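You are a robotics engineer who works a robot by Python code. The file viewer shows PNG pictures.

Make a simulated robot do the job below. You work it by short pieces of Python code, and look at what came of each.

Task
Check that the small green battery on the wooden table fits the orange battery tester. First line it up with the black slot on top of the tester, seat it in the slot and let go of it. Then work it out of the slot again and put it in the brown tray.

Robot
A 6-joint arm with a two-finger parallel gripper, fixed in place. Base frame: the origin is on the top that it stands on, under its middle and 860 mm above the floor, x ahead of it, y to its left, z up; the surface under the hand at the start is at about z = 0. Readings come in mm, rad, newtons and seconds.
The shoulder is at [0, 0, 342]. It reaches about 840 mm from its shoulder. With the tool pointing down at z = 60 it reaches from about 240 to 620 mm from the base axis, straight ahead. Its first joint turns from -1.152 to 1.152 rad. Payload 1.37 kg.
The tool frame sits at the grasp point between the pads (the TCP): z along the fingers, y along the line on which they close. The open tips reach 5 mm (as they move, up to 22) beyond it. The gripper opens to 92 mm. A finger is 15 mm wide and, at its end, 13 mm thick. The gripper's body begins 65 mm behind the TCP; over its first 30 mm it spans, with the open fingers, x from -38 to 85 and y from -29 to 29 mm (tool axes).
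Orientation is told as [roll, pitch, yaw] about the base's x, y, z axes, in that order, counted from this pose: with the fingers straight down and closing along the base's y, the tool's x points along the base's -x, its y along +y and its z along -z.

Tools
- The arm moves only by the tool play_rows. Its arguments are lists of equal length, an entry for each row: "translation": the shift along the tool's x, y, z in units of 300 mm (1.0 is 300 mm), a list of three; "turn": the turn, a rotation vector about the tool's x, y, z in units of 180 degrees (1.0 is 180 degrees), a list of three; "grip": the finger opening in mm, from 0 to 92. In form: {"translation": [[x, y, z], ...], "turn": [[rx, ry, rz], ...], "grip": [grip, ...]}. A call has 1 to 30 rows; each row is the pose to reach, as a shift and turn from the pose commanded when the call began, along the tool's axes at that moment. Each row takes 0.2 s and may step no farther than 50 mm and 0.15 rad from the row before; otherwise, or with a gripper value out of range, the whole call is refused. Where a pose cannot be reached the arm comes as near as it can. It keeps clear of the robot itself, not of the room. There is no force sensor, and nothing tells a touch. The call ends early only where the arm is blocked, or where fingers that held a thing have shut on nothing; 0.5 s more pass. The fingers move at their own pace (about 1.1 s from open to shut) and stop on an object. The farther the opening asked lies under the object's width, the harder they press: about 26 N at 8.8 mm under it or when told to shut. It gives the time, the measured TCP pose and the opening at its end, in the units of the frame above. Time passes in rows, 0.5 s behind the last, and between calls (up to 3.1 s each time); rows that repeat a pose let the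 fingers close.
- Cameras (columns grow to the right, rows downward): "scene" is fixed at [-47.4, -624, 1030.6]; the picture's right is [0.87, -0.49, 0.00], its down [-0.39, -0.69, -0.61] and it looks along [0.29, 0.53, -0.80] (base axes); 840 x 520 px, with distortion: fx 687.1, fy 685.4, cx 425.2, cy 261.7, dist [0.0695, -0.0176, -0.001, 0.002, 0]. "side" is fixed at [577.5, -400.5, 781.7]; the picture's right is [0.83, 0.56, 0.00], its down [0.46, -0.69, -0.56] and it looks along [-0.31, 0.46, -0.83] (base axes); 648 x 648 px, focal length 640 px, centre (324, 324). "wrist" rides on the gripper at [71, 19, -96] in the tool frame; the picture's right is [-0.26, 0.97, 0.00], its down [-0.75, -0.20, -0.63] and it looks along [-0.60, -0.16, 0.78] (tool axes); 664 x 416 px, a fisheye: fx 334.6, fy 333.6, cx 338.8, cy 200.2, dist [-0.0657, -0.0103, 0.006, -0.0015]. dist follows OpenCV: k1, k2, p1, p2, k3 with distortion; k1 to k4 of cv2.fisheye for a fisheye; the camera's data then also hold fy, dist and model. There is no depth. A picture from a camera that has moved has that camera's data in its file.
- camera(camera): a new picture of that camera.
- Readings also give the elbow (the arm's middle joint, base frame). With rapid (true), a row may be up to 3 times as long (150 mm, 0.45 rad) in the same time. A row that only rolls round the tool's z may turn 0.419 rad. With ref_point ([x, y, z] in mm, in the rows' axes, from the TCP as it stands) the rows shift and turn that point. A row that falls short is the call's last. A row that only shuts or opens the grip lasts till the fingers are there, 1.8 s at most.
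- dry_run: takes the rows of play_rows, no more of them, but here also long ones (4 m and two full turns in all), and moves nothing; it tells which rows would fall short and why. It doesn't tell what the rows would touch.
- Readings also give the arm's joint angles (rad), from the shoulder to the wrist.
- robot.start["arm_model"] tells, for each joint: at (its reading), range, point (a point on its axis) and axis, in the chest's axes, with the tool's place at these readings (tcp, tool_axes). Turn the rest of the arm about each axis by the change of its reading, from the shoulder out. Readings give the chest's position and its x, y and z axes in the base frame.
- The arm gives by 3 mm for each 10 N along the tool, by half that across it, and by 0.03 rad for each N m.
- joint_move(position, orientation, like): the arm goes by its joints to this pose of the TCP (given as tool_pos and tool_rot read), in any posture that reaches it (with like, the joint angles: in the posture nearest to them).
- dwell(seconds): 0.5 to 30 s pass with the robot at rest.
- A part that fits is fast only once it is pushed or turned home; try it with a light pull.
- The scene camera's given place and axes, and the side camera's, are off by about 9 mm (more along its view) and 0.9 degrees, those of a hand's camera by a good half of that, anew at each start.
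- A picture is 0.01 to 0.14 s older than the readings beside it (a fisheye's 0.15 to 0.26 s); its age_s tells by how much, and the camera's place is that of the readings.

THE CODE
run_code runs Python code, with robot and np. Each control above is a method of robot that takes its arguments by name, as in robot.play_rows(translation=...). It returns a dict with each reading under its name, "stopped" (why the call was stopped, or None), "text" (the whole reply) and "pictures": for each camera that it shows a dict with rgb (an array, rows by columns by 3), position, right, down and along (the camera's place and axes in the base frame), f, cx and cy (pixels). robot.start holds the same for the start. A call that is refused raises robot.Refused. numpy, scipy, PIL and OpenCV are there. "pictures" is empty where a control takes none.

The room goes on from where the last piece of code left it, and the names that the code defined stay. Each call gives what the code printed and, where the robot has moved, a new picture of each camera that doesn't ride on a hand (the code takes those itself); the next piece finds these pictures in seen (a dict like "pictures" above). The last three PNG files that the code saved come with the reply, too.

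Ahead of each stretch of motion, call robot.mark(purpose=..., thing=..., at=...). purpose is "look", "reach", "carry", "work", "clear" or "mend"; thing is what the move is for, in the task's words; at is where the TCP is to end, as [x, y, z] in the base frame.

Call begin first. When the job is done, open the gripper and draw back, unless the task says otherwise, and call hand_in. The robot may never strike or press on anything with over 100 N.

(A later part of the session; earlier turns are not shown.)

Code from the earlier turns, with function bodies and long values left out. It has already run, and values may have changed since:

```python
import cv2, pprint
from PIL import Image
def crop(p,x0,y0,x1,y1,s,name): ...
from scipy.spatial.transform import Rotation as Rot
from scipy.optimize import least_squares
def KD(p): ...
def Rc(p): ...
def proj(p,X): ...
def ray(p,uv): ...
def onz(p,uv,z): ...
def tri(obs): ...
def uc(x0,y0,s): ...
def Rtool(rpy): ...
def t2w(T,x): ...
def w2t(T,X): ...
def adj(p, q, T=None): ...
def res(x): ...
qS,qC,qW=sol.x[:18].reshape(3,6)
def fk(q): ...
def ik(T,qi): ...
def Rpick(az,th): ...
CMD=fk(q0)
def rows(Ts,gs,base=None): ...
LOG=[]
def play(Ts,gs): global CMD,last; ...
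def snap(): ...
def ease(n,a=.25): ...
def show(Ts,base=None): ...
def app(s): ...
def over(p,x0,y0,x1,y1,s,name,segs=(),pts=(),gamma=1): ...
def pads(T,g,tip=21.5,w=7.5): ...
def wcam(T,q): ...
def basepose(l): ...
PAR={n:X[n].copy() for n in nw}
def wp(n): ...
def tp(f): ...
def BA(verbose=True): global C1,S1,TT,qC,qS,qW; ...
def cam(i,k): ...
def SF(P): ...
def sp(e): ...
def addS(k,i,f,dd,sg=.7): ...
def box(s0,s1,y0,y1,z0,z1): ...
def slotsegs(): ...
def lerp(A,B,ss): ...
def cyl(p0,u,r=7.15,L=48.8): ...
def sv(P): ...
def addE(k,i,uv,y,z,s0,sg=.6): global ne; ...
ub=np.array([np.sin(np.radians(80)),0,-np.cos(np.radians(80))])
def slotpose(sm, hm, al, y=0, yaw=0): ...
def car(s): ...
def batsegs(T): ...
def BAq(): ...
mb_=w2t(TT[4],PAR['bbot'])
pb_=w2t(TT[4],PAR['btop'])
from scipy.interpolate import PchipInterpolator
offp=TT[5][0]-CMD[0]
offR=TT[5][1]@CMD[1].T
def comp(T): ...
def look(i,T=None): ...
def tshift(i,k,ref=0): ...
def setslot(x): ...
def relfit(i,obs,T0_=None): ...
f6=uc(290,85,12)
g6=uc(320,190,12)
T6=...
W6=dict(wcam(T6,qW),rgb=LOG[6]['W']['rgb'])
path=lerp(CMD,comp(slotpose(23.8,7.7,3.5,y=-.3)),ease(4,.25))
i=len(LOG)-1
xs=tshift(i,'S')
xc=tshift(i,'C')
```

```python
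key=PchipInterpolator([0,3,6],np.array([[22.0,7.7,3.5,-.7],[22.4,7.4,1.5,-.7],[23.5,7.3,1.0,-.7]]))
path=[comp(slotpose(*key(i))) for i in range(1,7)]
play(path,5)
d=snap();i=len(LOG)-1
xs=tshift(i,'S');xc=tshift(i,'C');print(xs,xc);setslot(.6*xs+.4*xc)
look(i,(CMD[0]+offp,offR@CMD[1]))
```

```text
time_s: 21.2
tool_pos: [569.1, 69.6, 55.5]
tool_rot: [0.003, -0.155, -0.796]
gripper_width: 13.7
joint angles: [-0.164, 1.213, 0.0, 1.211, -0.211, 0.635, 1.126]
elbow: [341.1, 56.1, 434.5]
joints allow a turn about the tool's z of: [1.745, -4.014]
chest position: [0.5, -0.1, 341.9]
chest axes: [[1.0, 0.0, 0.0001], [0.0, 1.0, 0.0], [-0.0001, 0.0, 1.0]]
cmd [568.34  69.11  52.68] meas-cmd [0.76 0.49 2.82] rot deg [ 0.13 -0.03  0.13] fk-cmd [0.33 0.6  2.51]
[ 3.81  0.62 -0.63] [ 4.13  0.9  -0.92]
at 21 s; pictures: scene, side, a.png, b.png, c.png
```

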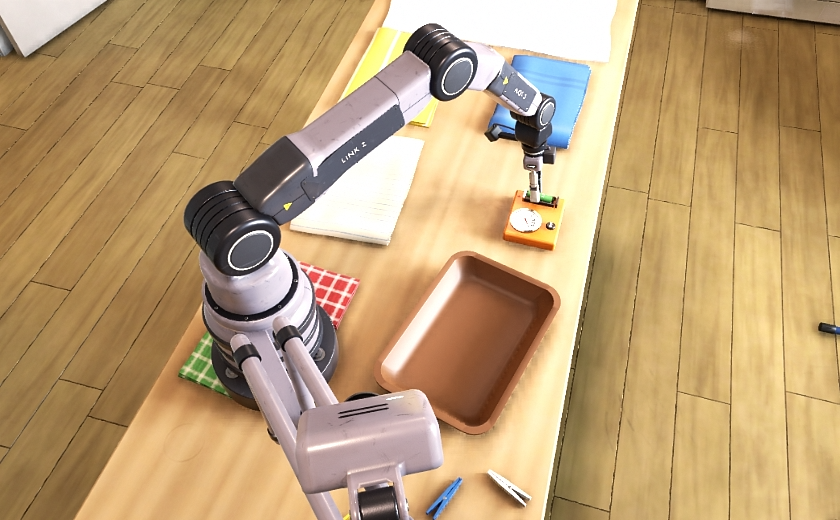

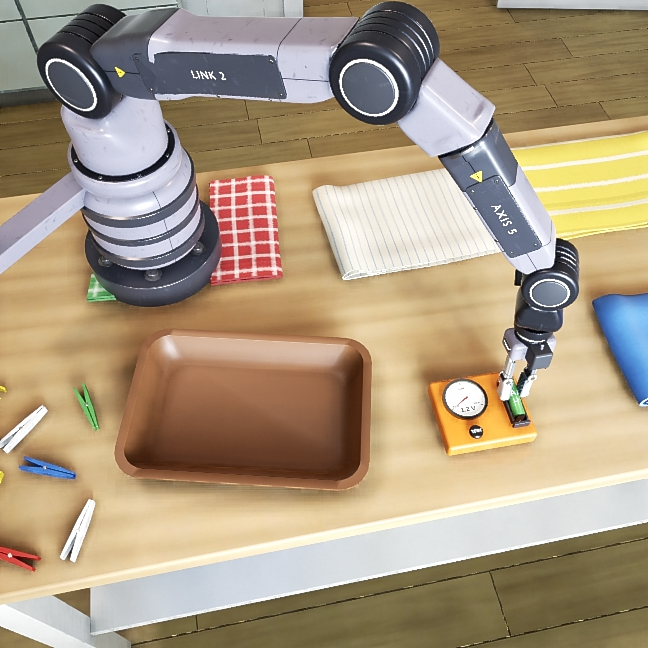

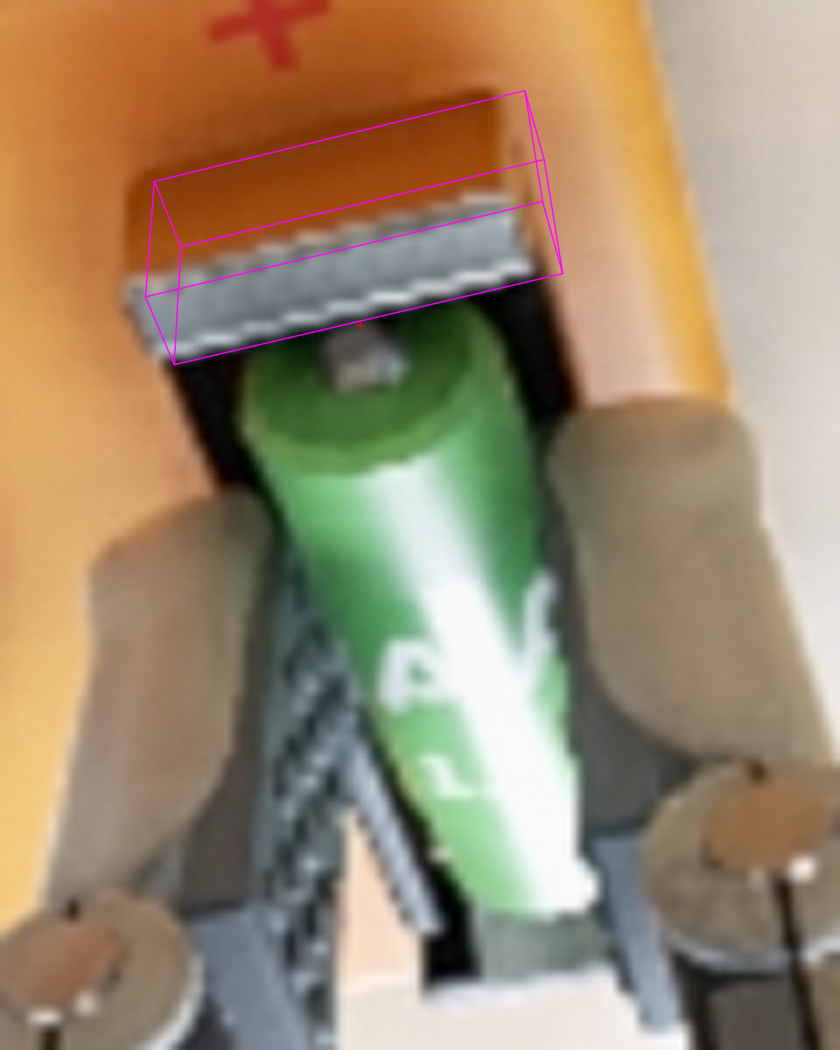

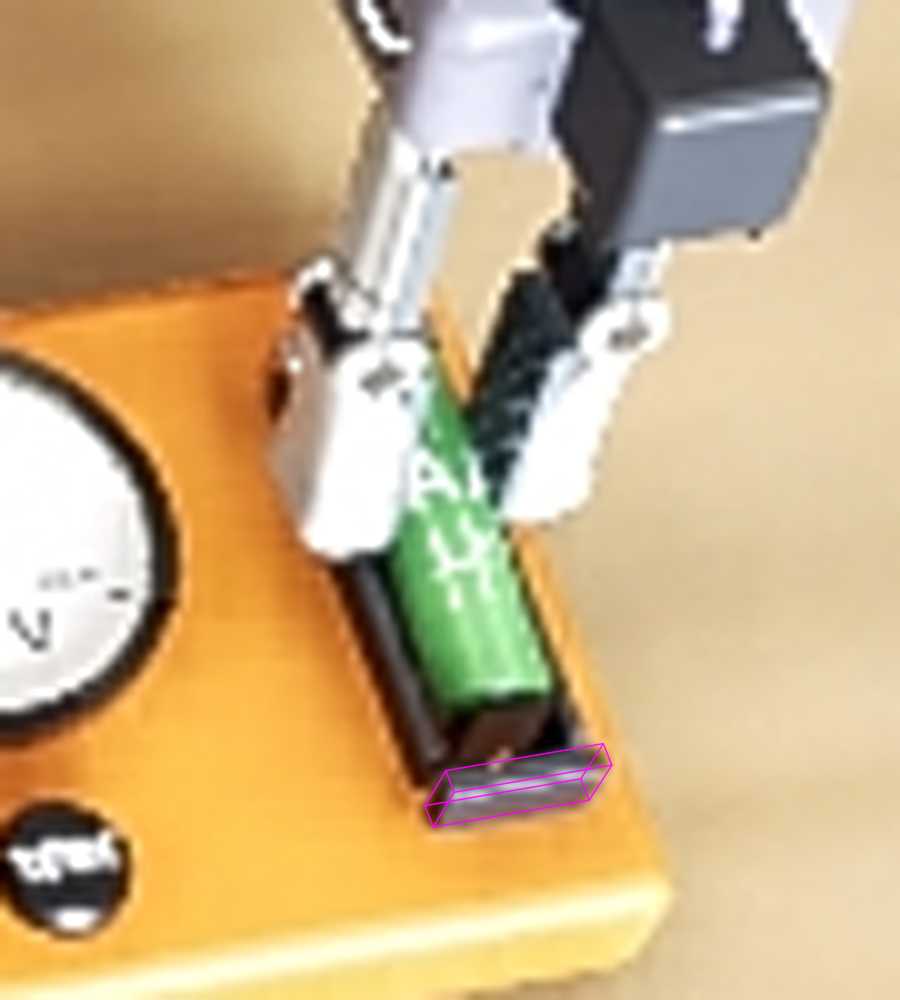

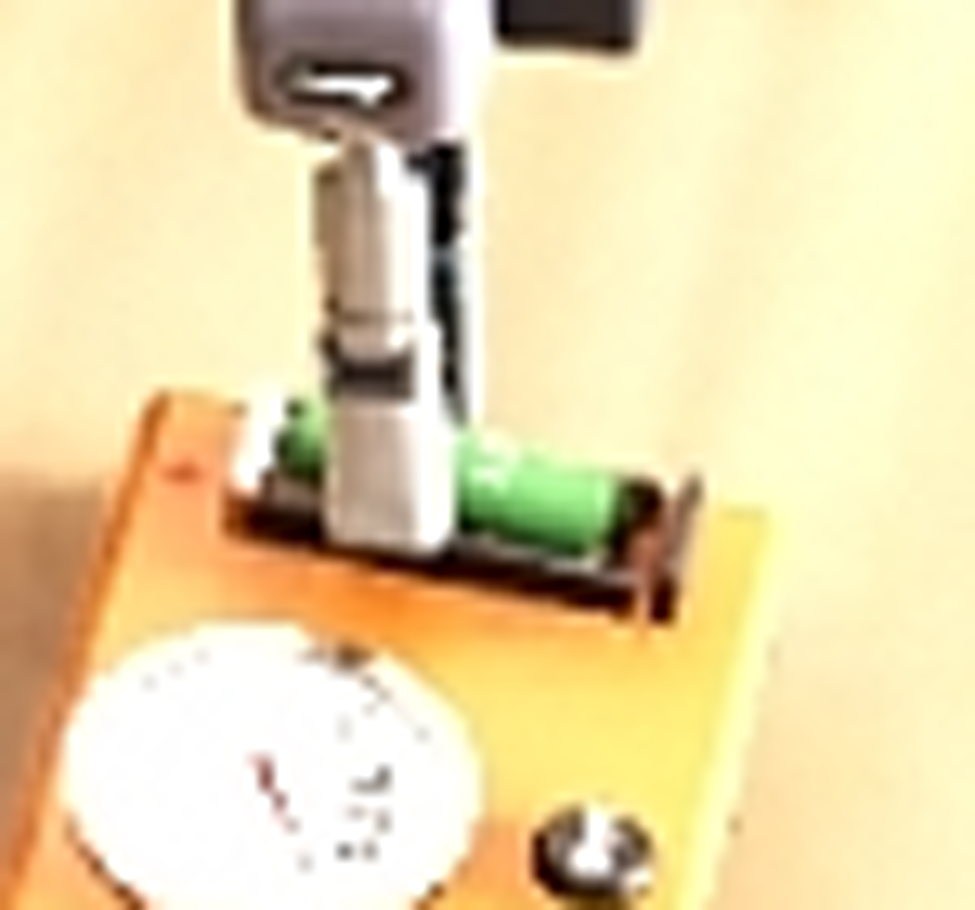

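```python
over(cam(9,'W'),290,85,375,170,12,'a.png',gamma=.7)
over(cam(9,'W'),320,190,390,260,12,'b.png',gamma=.6)
ims=[cv2.resize(np.asarray(LOG[j]['C']['rgb'],np.uint8)[180:215,515:565],None,fx=12,fy=12,interpolation=cv2.INTER_CUBIC) for j in(6,7,8,9)]
Image.fromarray(np.vstack([np.hstack(ims[:2]),np.hstack(ims[2:])])).save('c.png')
```

```text
at 21 s; pictures: a.png, b.png, c.png
```

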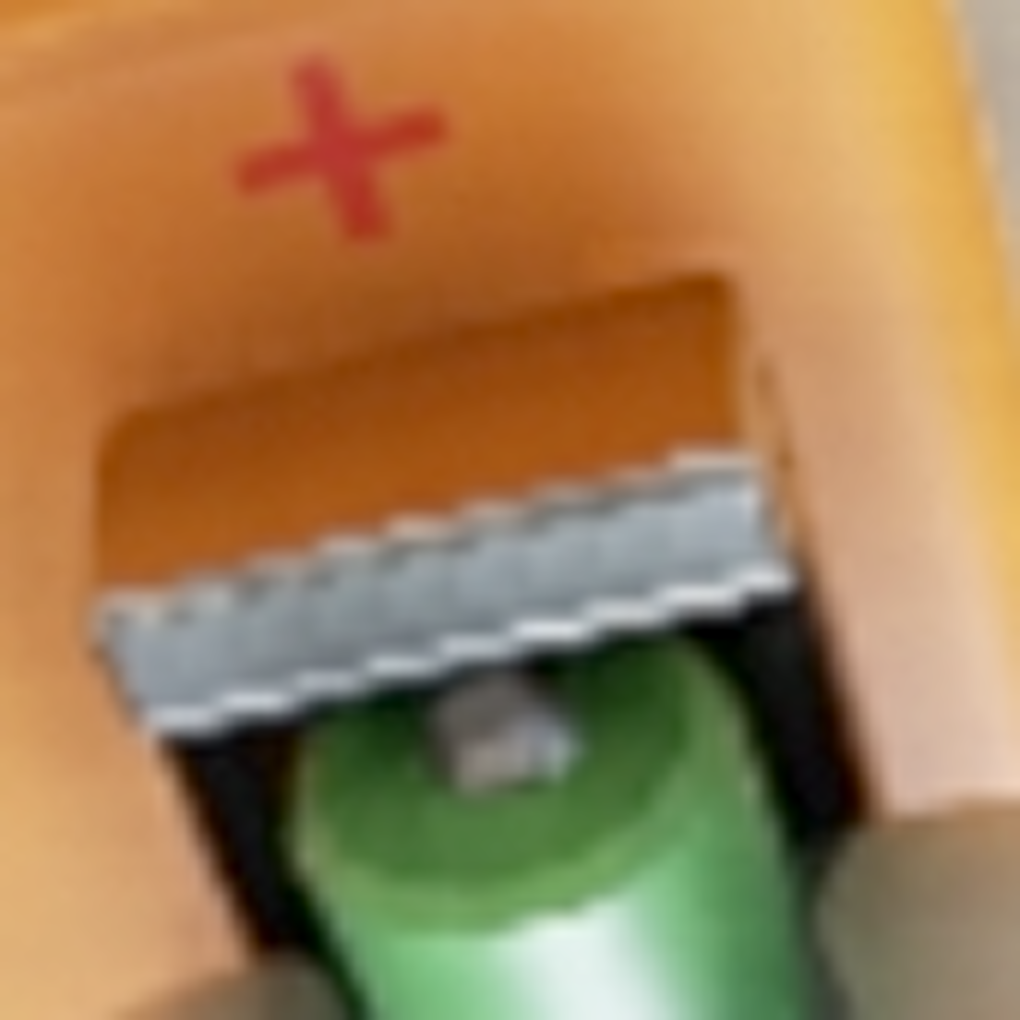

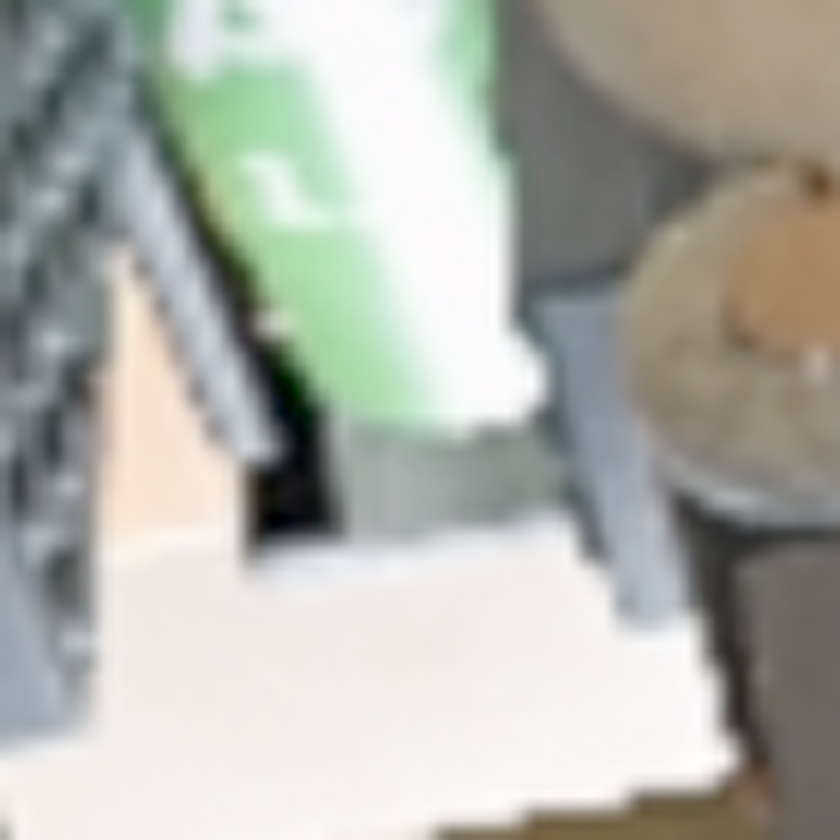

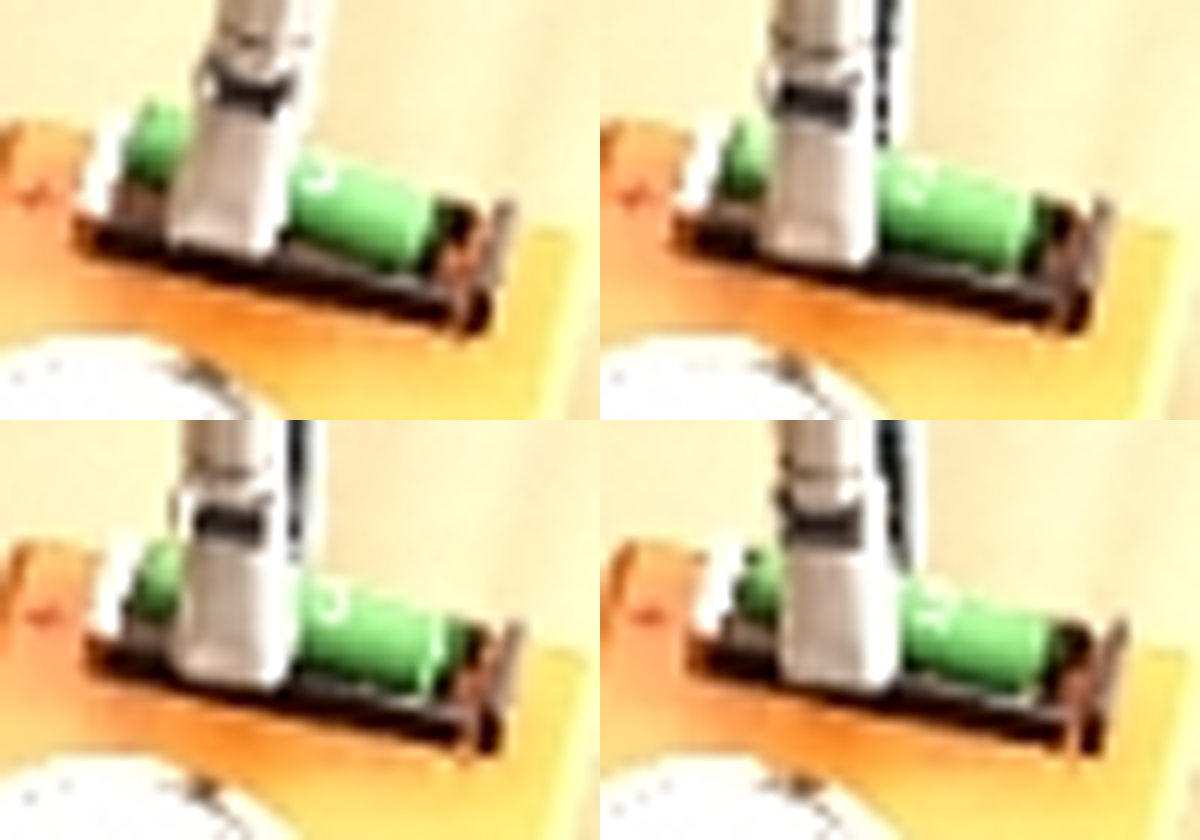

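```python
T9=relfit(9,[('plus',f6(342,152)),('sp0,-wo,0',f6(103,420)),('sp0,wo,0',f6(730,268)),('sp0,-wo,hp',f6(88,612)),('sp0,wo,hp',f6(760,442)),('sp1,-wo,hp',f6(143,745)),('sp1,wo,hp',f6(795,585)),('sm0,-wo,hm',g6(256,598)),('sm1,-wo,hm',g6(246,556))])
T7=None
F=SF(PAR)
print('tcp',w2t(F,T9[0]),'corners',w2t(F,t2w(T9,[[7,-7,21.8],[-7,-7,21.8],[7,7,21.8]])))
W9=dict(wcam(T9,qW),rgb=LOG[9]['W']['rgb'])
# battery features: nub tip, top of plus rim, top of minus rim; offsets calibrated on picture 6
def feats(m,u,up): return np.array([m+49.6*u,m+48*u+7.1*up,m+7.1*up])
u6=T6[1]@ub;up6=np.cross(T6[1][:,1],u6);up6*=np.sign(up6[2])
p6=proj(W6,feats(t2w(T6,mb_),u6,up6));print(p6)
def inhand(duv,W=W6,T=T6,x0=(0,0,0)):
    out=[]
    for dz in(0,-.5,-1,-1.5,-2):
        def f(x):
            R=Rot.from_euler('y',x[1],degrees=True).as_matrix();c_=mb_+35*ub
            m=c_+R@(mb_-c_)+[x[0],0,dz];u=R@ub;up=np.array([u[2],0,-u[0]])
            f.m,f.u=m,u
            return (proj(W,t2w(T,feats(m,u,up)))-p6)[:,1]-duv
        s=least_squares(f,[0,0.]);f(s.x)
        print('dz',dz,'dx,pivot',s.x,'res',s.fun,'minus',w2t(F,t2w(T9,f.m)),'nub',w2t(F,t2w(T9,f.m+49.6*f.u)))
inhand(np.array([38,55,-46])/12)
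print('spring top',[w2t(F,onz(W9,g6(*uv),PAR['slot'][2]+15.3)) for uv in[(350,555),(565,512)]])
```

```text
[-0.03 -0.99  0.08  0.85  0.39  0.13 -0.33  1.23 -0.02  2.23 -1.22 -1.64
  0.02 -1.12  1.51 -0.81  0.21 -0.56  0.37  0.47 -0.82  0.8   0.29  1.13] [ 0.22  0.28 -0.49  0.14  0.05  0.19]
tcp [-11.76   0.46  29.91] corners [[-15.33  -6.48   7.28]
 [ -1.5   -6.45   9.41]
 [-15.37   7.52   7.32]]
[[331.15 141.03]
 [332.93 156.18]
 [359.83 229.72]]
dz 0 dx,pivot [-0.52  5.02] res [ 0.17 -0.15 -0.02] minus [23.27  0.75  5.17] nub [-26.04   0.6   10.56]
dz -0.5 dx,pivot [-0.16  5.22] res [ 0.11 -0.09 -0.02] minus [22.82  0.75  5.49] nub [-26.47   0.6   11.05]
dz -1 dx,pivot [0.2  5.41] res [ 0.04 -0.04 -0.01] minus [22.37  0.74  5.81] nub [-26.89   0.6   11.54]
dz -1.5 dx,pivot [0.56 5.6 ] res [-0.02  0.02  0.  ] minus [21.93  0.74  6.14] nub [-27.32   0.59  12.03]
dz -2 dx,pivot [0.92 5.79] res [-0.08  0.07  0.01] minus [21.48  0.74  6.46] nub [-27.75   0.59  12.51]
spring top [array([26.09, -5.4 , 15.3 ]), array([26.01,  3.44, 15.3 ])]
at 21 s; pictures: none, as the robot has not moved
```

```python
def rock(T,pt,deg):
    R=T[1]@Rot.from_euler('y',deg,degrees=True).as_matrix();pt=np.array(pt,float)
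    return (t2w(T,pt)-R@pt,R)
Tn=rock(CMD,[7,0,21.8],-5.5)
print(t2w(Tn,pb_)-t2w(CMD,pb_),t2w(Tn,mb_)-t2w(CMD,mb_))
assert (t2w(Tn,pb_)-t2w(CMD,pb_))[2]<0
play([rock(CMD,[7,0,20],-5.5*s) for s in ease(4,.25)],5)
d=snap();i=len(LOG)-1
xs=tshift(i,'S');xc=tshift(i,'C');print(xs,xc);setslot(.6*xs+.4*xc)
look(i,(CMD[0]+offp,offR@CMD[1]))
```

```text
[-0.09  0.09 -1.09] [-0.19  0.19  3.67]
time_s: 22.3
tool_pos: [568.2, 70.6, 55.4]
tool_rot: [0.008, -0.251, -0.798]
gripper_width: 13.7
joint angles: [-0.194, 1.194, 0.0, 1.281, -0.394, 0.557, 1.314]
elbow: [336.6, 67.6, 441.6]
joints allow a turn about the tool's z of: [1.571, -4.363]
chest position: [0.5, -0.1, 341.9]
chest axes: [[1.0, 0.0, 0.0001], [0.0, 1.0, 0.0], [-0.0001, 0.0, 1.0]]
cmd [566.94  70.56  52.95] meas-cmd [1.26 0.04 2.45] rot deg [ 0.33 -0.23  0.1 ] fk-cmd [-0.13  0.72  2.13]
[ 4.26  0.36 -0.73] [ 5.48  1.15 -1.75]
at 22 s; pictures: scene, side, a.png, b.png, c.png
```

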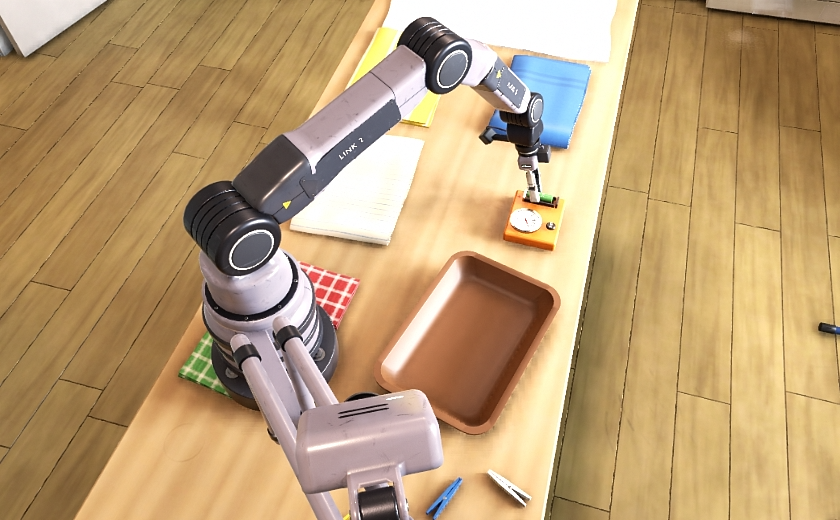

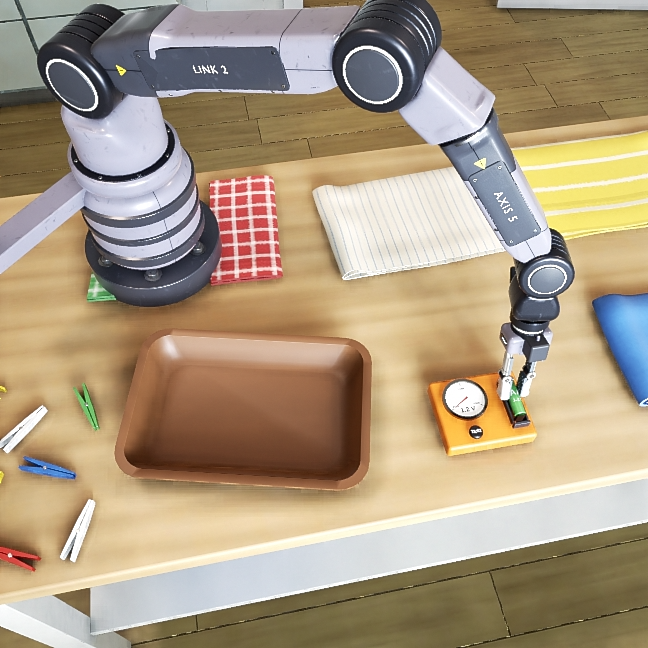

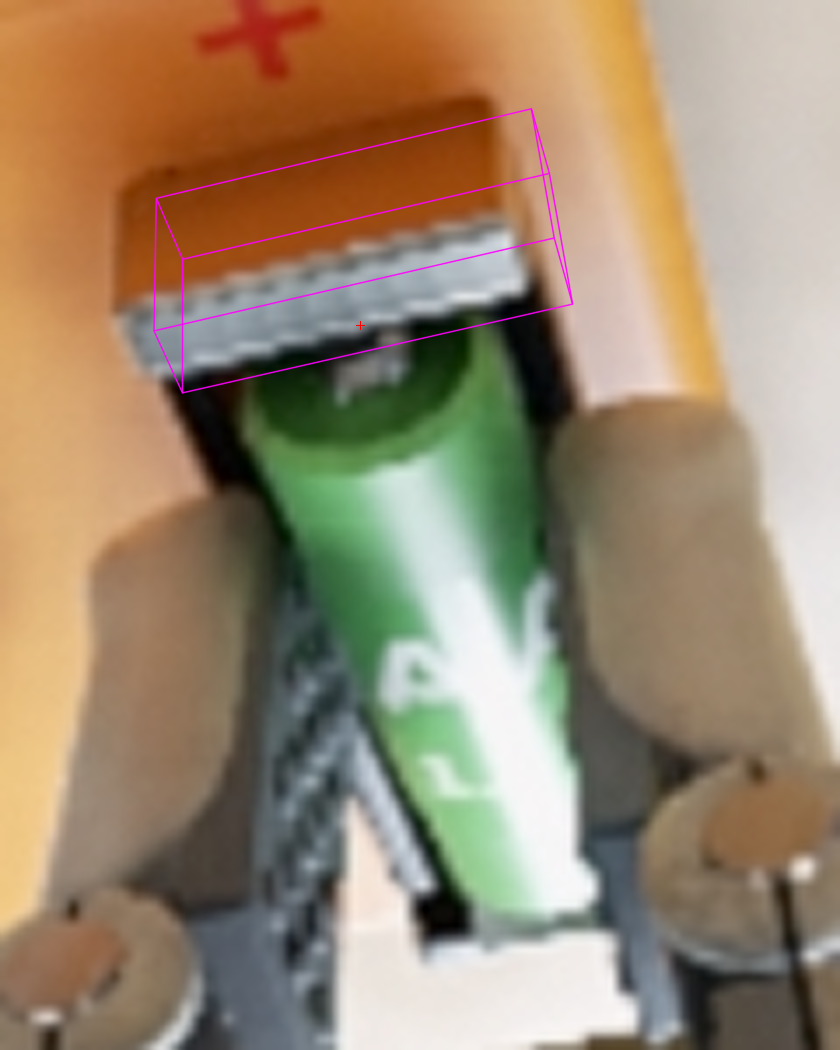

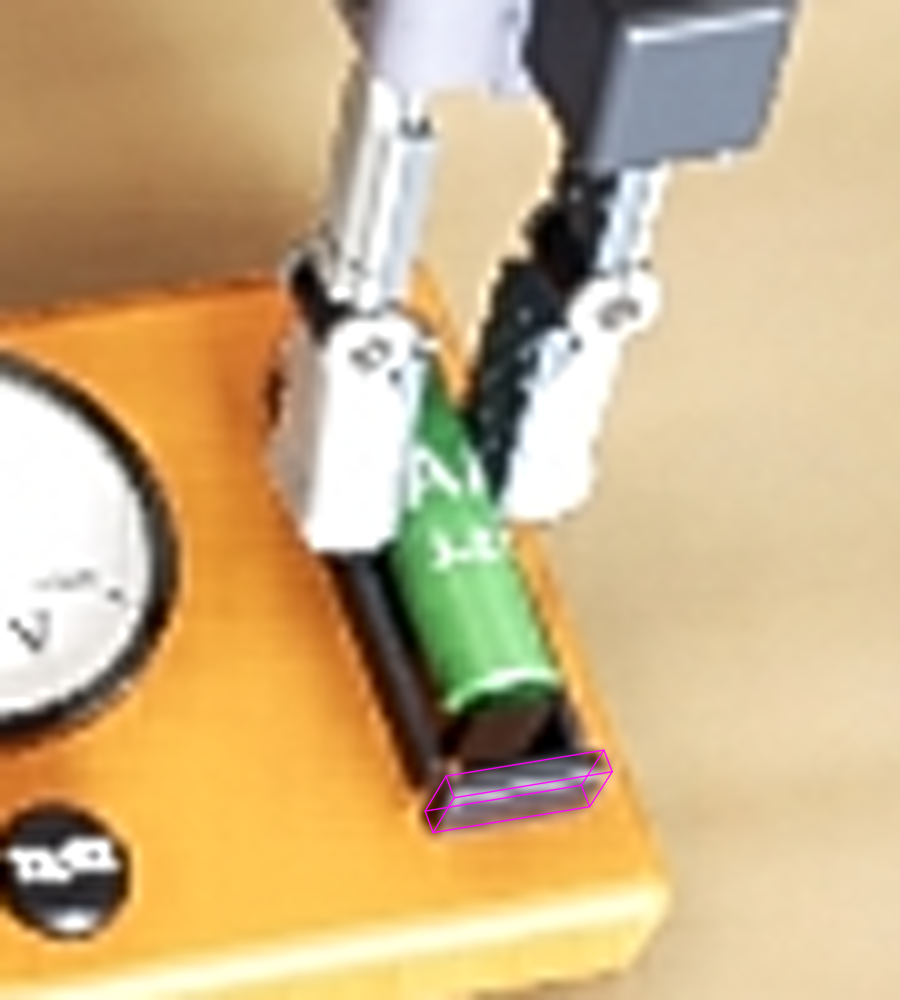

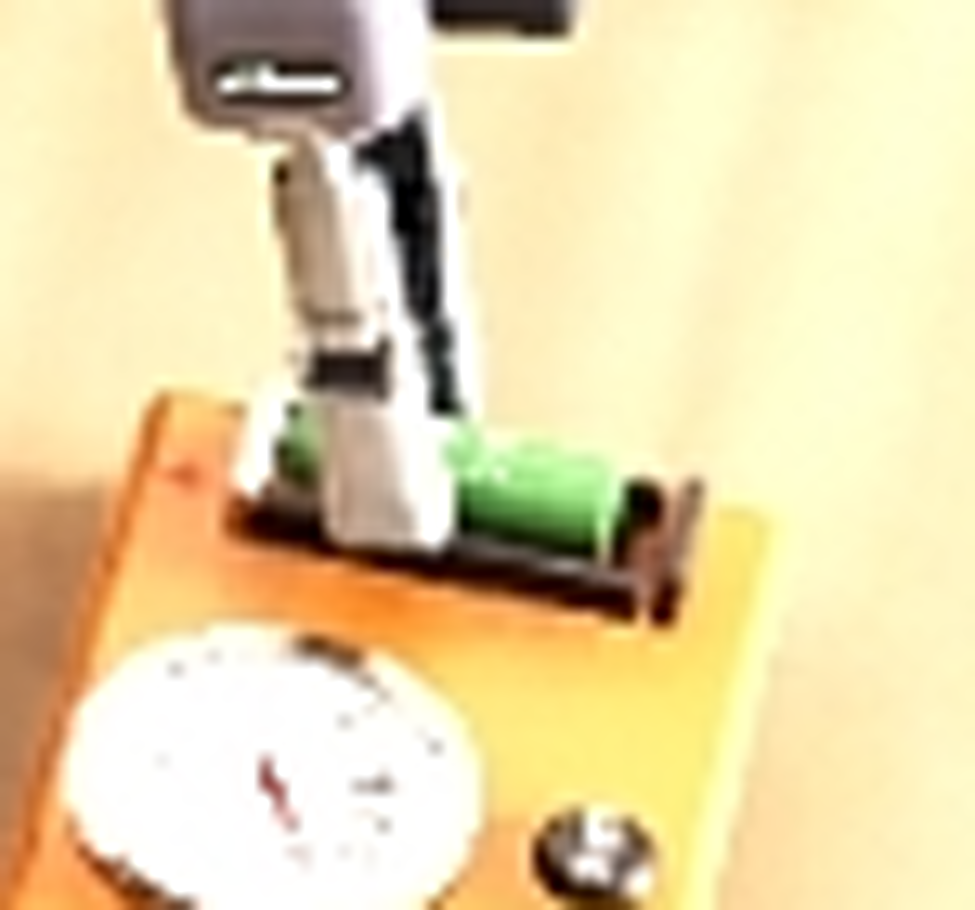

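```python
setslot([4.26,.5,-.75])
def tippose(s,h,tilt=0,y=0):
    # finger-tip centre at (s,y,h) in the slot frame; tilt>0 raises the plus side
    R=Rpick(PAR['slot'][3]+180,tilt);return (t2w(SF(PAR),[s,y,h])-R@[0,0,21.8],R)
F=SF(PAR);t0=w2t(F,t2w(CMD,[0,0,21.8]));print(t0)
Tu=(CMD[0]+[0,0,2.2],CMD[1])
Tt=tippose(-4.5,22,0,t0[1]-.5)
path=[(CMD[0]+[0,0,1.1],CMD[1]),Tu,Tu,Tu]+lerp(Tu,Tt,ease(6,.25))
robot.mark(purpose='work',thing='press the small green battery home in the slot',at=tippose(-4.5,14,0)[0].round(1).tolist())
play(path,[5,21,21,21]+[21]*6)
d=snap();i=len(LOG)-1
xs=tshift(i,'S');xc=tshift(i,'C');print(xs,xc)
look(i)
over(cam(i,'W'),280,65,400,235,6,'a.png',slotsegs()[:12],gamma=.7)
```

```text
[-8.72 -0.19  7.87]
time_s: 24.5
tool_pos: [574.4, 64.7, 68.0]
tool_rot: [-0.003, -0.003, -0.797]
gripper_width: 21.0
joint angles: [-0.112, 1.241, 0.0, 1.07, -0.005, 0.831, 0.909]
elbow: [349.3, 40.1, 428.3]
joints allow a turn about the tool's z of: [2.094, -3.84]
chest position: [0.5, -0.1, 341.9]
chest axes: [[1.0, 0.0, 0.0], [0.0, 1.0, 0.0], [0.0, 0.0, 1.0]]
cmd [573.35  63.31  67.76] meas-cmd [1.05 1.39 0.24] rot deg [-0.24  0.   -0.07] fk-cmd [0.44 0.55 0.04]
[ 4.   -3.74 -0.12] [ 3.79 -3.85  0.06]
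at 25 s; pictures: scene, side, b.png, c.png, a.png
```

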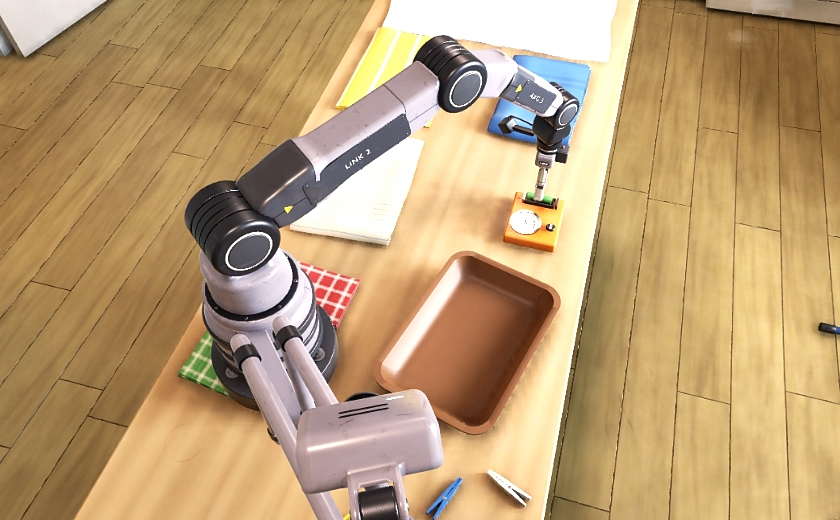

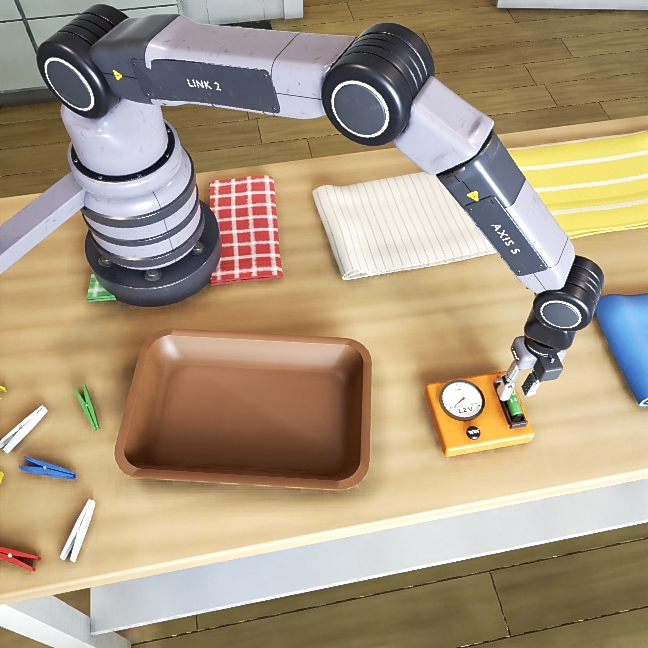

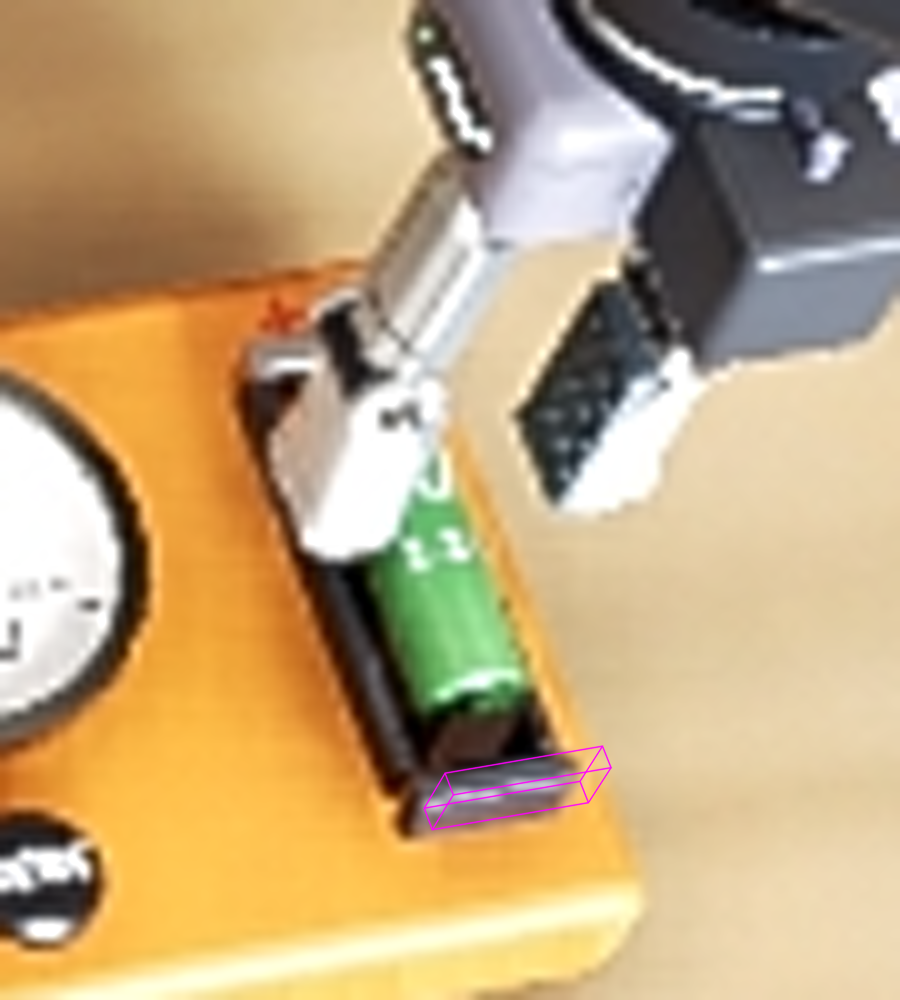

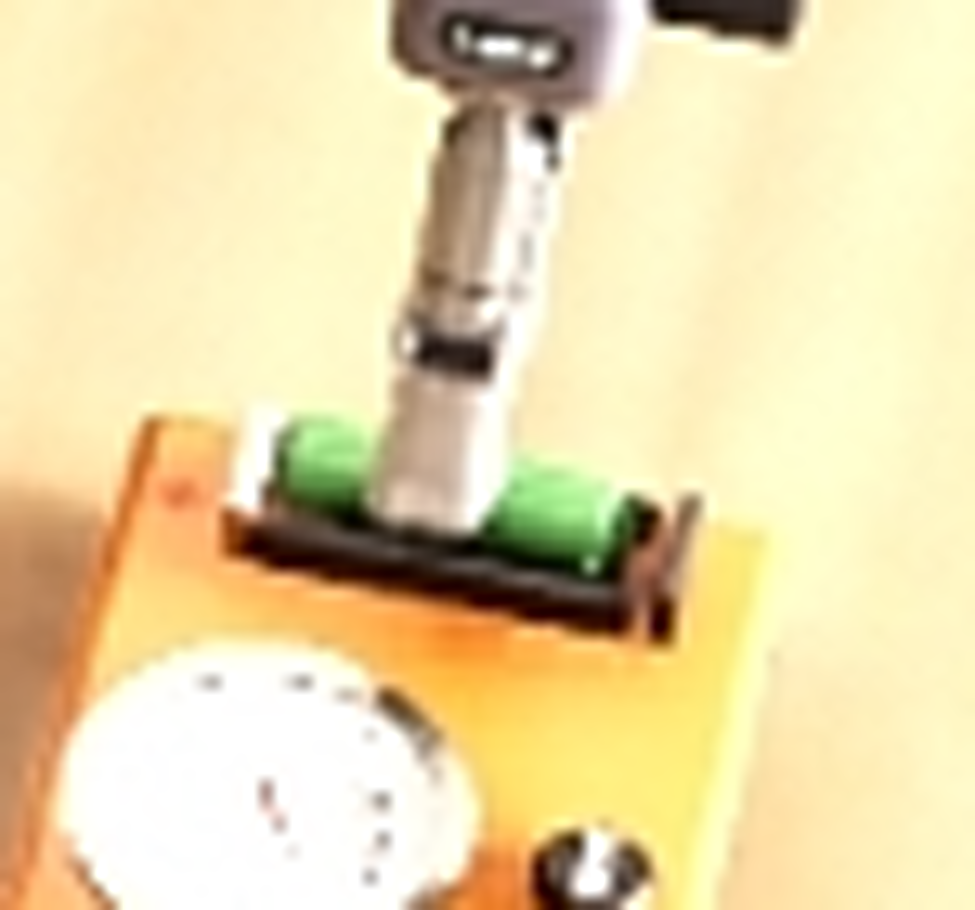

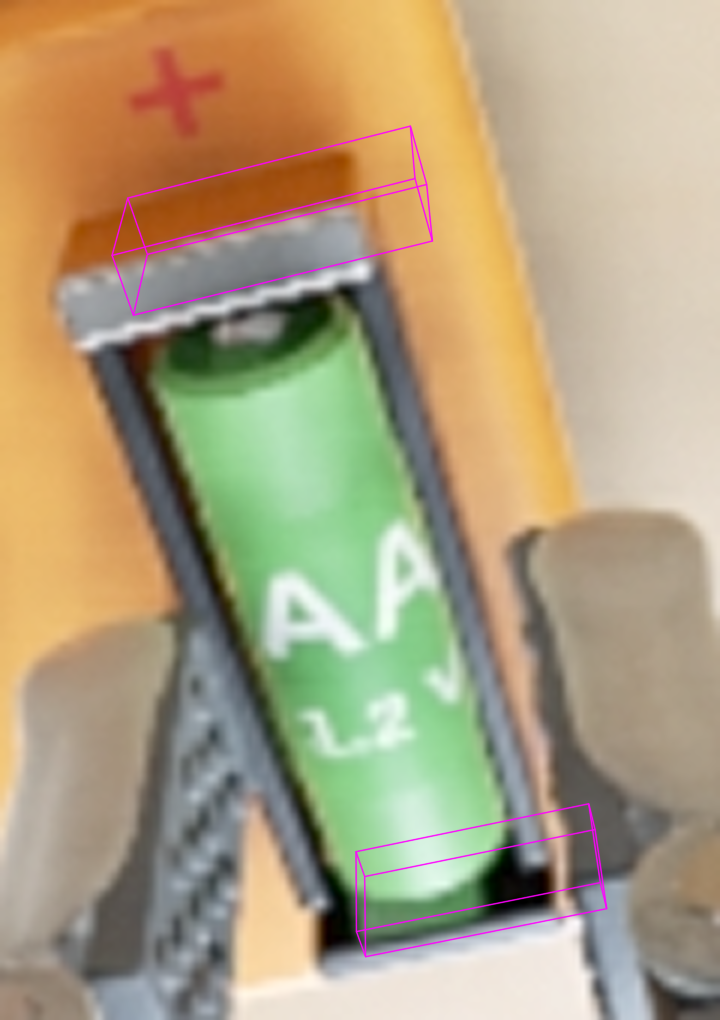

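```python
setslot([3.92,-3.78,-.05]);F=SF(PAR)
h11=uc(280,65,6)
T11=relfit(11,[('plus',h11(175,92)),('sp0,-wo,0',h11(72,221)),('sp0,wo,0',h11(352,150)),('sp0,-wo,hp',h11(54,282)),('sp0,wo,hp',h11(354,205)),('sp1,-wo,hp',h11(78,353)),('sp1,wo,hp',h11(375,274)),('sm0,-wo,hm',h11(328,983)),('sm1,-wo,hm',h11(318,957)),('sm1,wo,hm',h11(556,904))])
print('tip',w2t(F,t2w(T11,[0,0,21.8])),'cmd tip',w2t(F,t2w(CMD,[0,0,21.8])),'axes',F[1].T@T11[1])
W11=dict(wcam(T11,qW),rgb=LOG[11]['W']['rgb'])
def bs(sm,hm,hp_,y=0): return cyl(t2w(SF(PAR),[sm,y,hm]),SF(PAR)[1]@[-49.6,0,hp_-hm],7.1,48)
over(W11,280,65,400,235,6,'a.png',slotsegs()[:12]+bs(21.5,10,10.5,.5),gamma=.7)
over(W11,280,65,400,235,6,'b.png',slotsegs()[:12]+bs(21.5,7.1,7.1,.5),gamma=.7)
over(cam(11,'C'),510,175,570,220,16,'c.png',slotsegs()[:12]+bs(21.5,10,10.5,.5))
```

```text
[ 0.72  0.24  0.24  2.21  0.39  0.43 -0.25  1.72 -0.15  0.3  -0.63 -2.22
 -0.79 -1.99 -0.44 -1.09 -0.41 -0.68  1.23  0.24 -1.39  0.68 -1.99  0.3
  0.22  0.62] [-0.83  0.41 -1.19  0.05  0.04  0.11]
tip [-5.18  4.35 20.95] cmd tip [-4.17  3.64 22.  ] axes [[-1.    0.01  0.  ]
 [ 0.01  1.   -0.  ]
 [-0.   -0.   -1.  ]]
at 25 s; pictures: a.png, b.png, c.png
```

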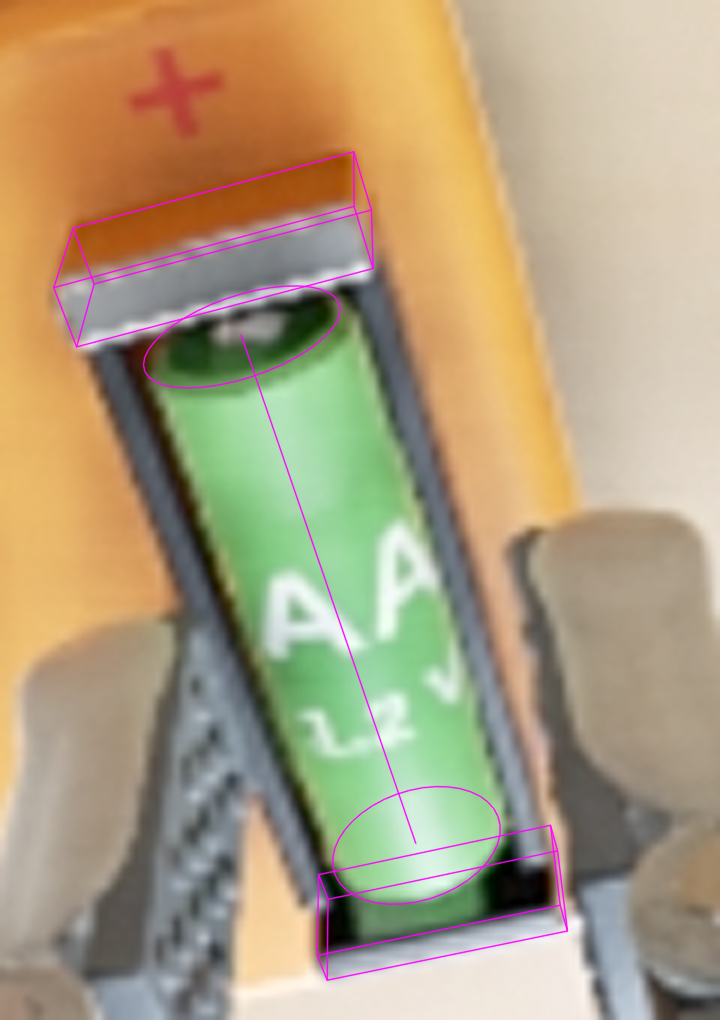

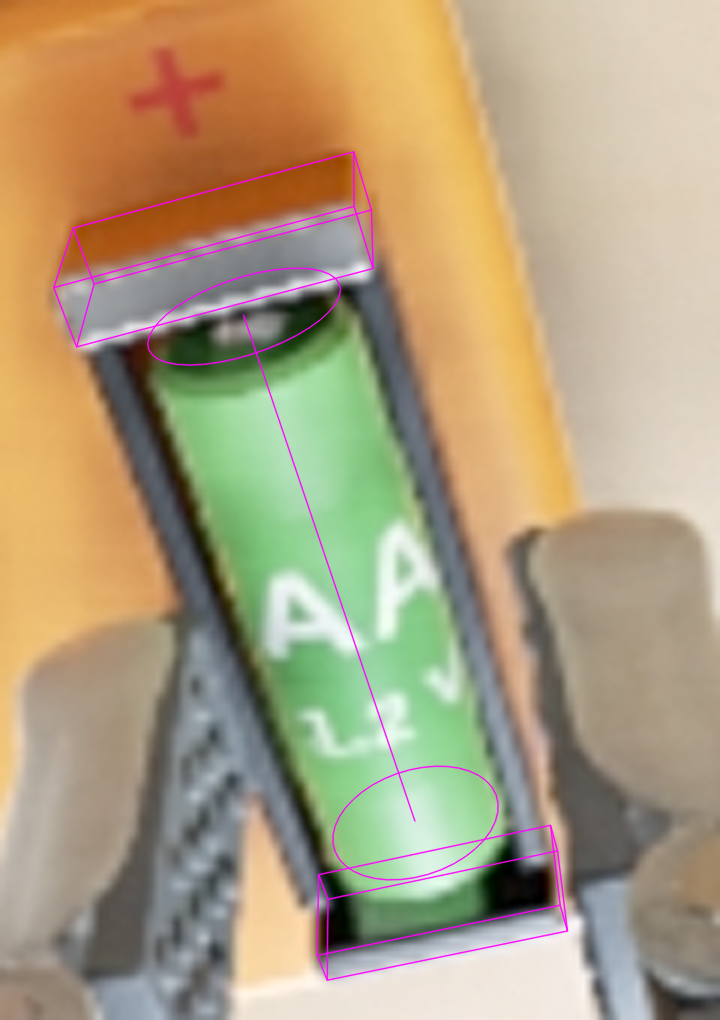

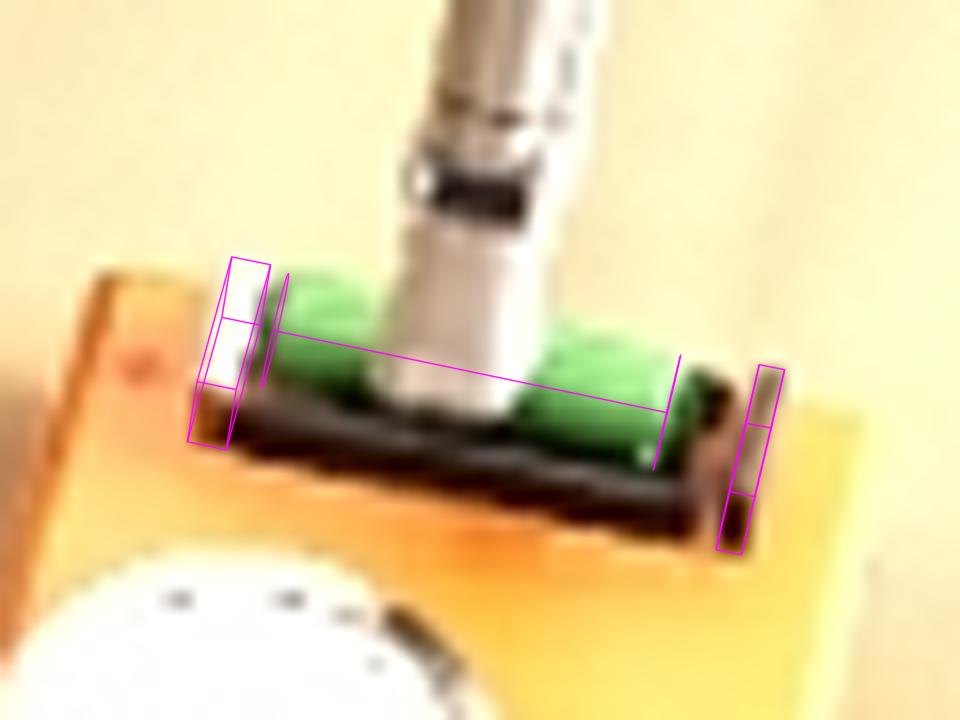

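```python
Ta=tippose(-3.5,21.5,0,-.2);Tp=tippose(-3.5,11.7,0,-.3)
path=lerp(CMD,Ta,[.35,.75,1])+lerp(Ta,Tp,ease(6,.2))
play(path,3)
d=snap();i=len(LOG)-1
xs=tshift(i,'S');xc=tshift(i,'C');print(xs,xc)
print('tip',w2t(F,t2w(d['T'],[0,0,21.8])))
look(i)
over(cam(i,'W'),280,65,400,235,6,'a.png',gamma=.7)
```

```text
time_s: 26.5
tool_pos: [571.7, 60.0, 60.3]
tool_rot: [-0.001, -0.003, -0.787]
gripper_width: 2.8
joint angles: [-0.106, 1.251, 0.0, 1.084, -0.005, 0.805, 0.897]
elbow: [345.8, 36.3, 424.9]
joints allow a turn about the tool's z of: [2.094, -3.84]
chest position: [0.5, -0.1, 341.9]
chest axes: [[1.0, 0.0, 0.0], [0.0, 1.0, 0.0], [0.0, 0.0, 1.0]]
cmd [571.04  60.04  57.46] meas-cmd [ 0.66 -0.04  2.84] rot deg [-0.16 -0.08 -0.2 ] fk-cmd [0.3  0.09 1.41]
[ 3.48 -3.74  0.22] [ 3.43 -3.83  0.25]
tip [-2.94  0.12 14.54]
at 27 s; pictures: scene, side, b.png, c.png, a.png
```

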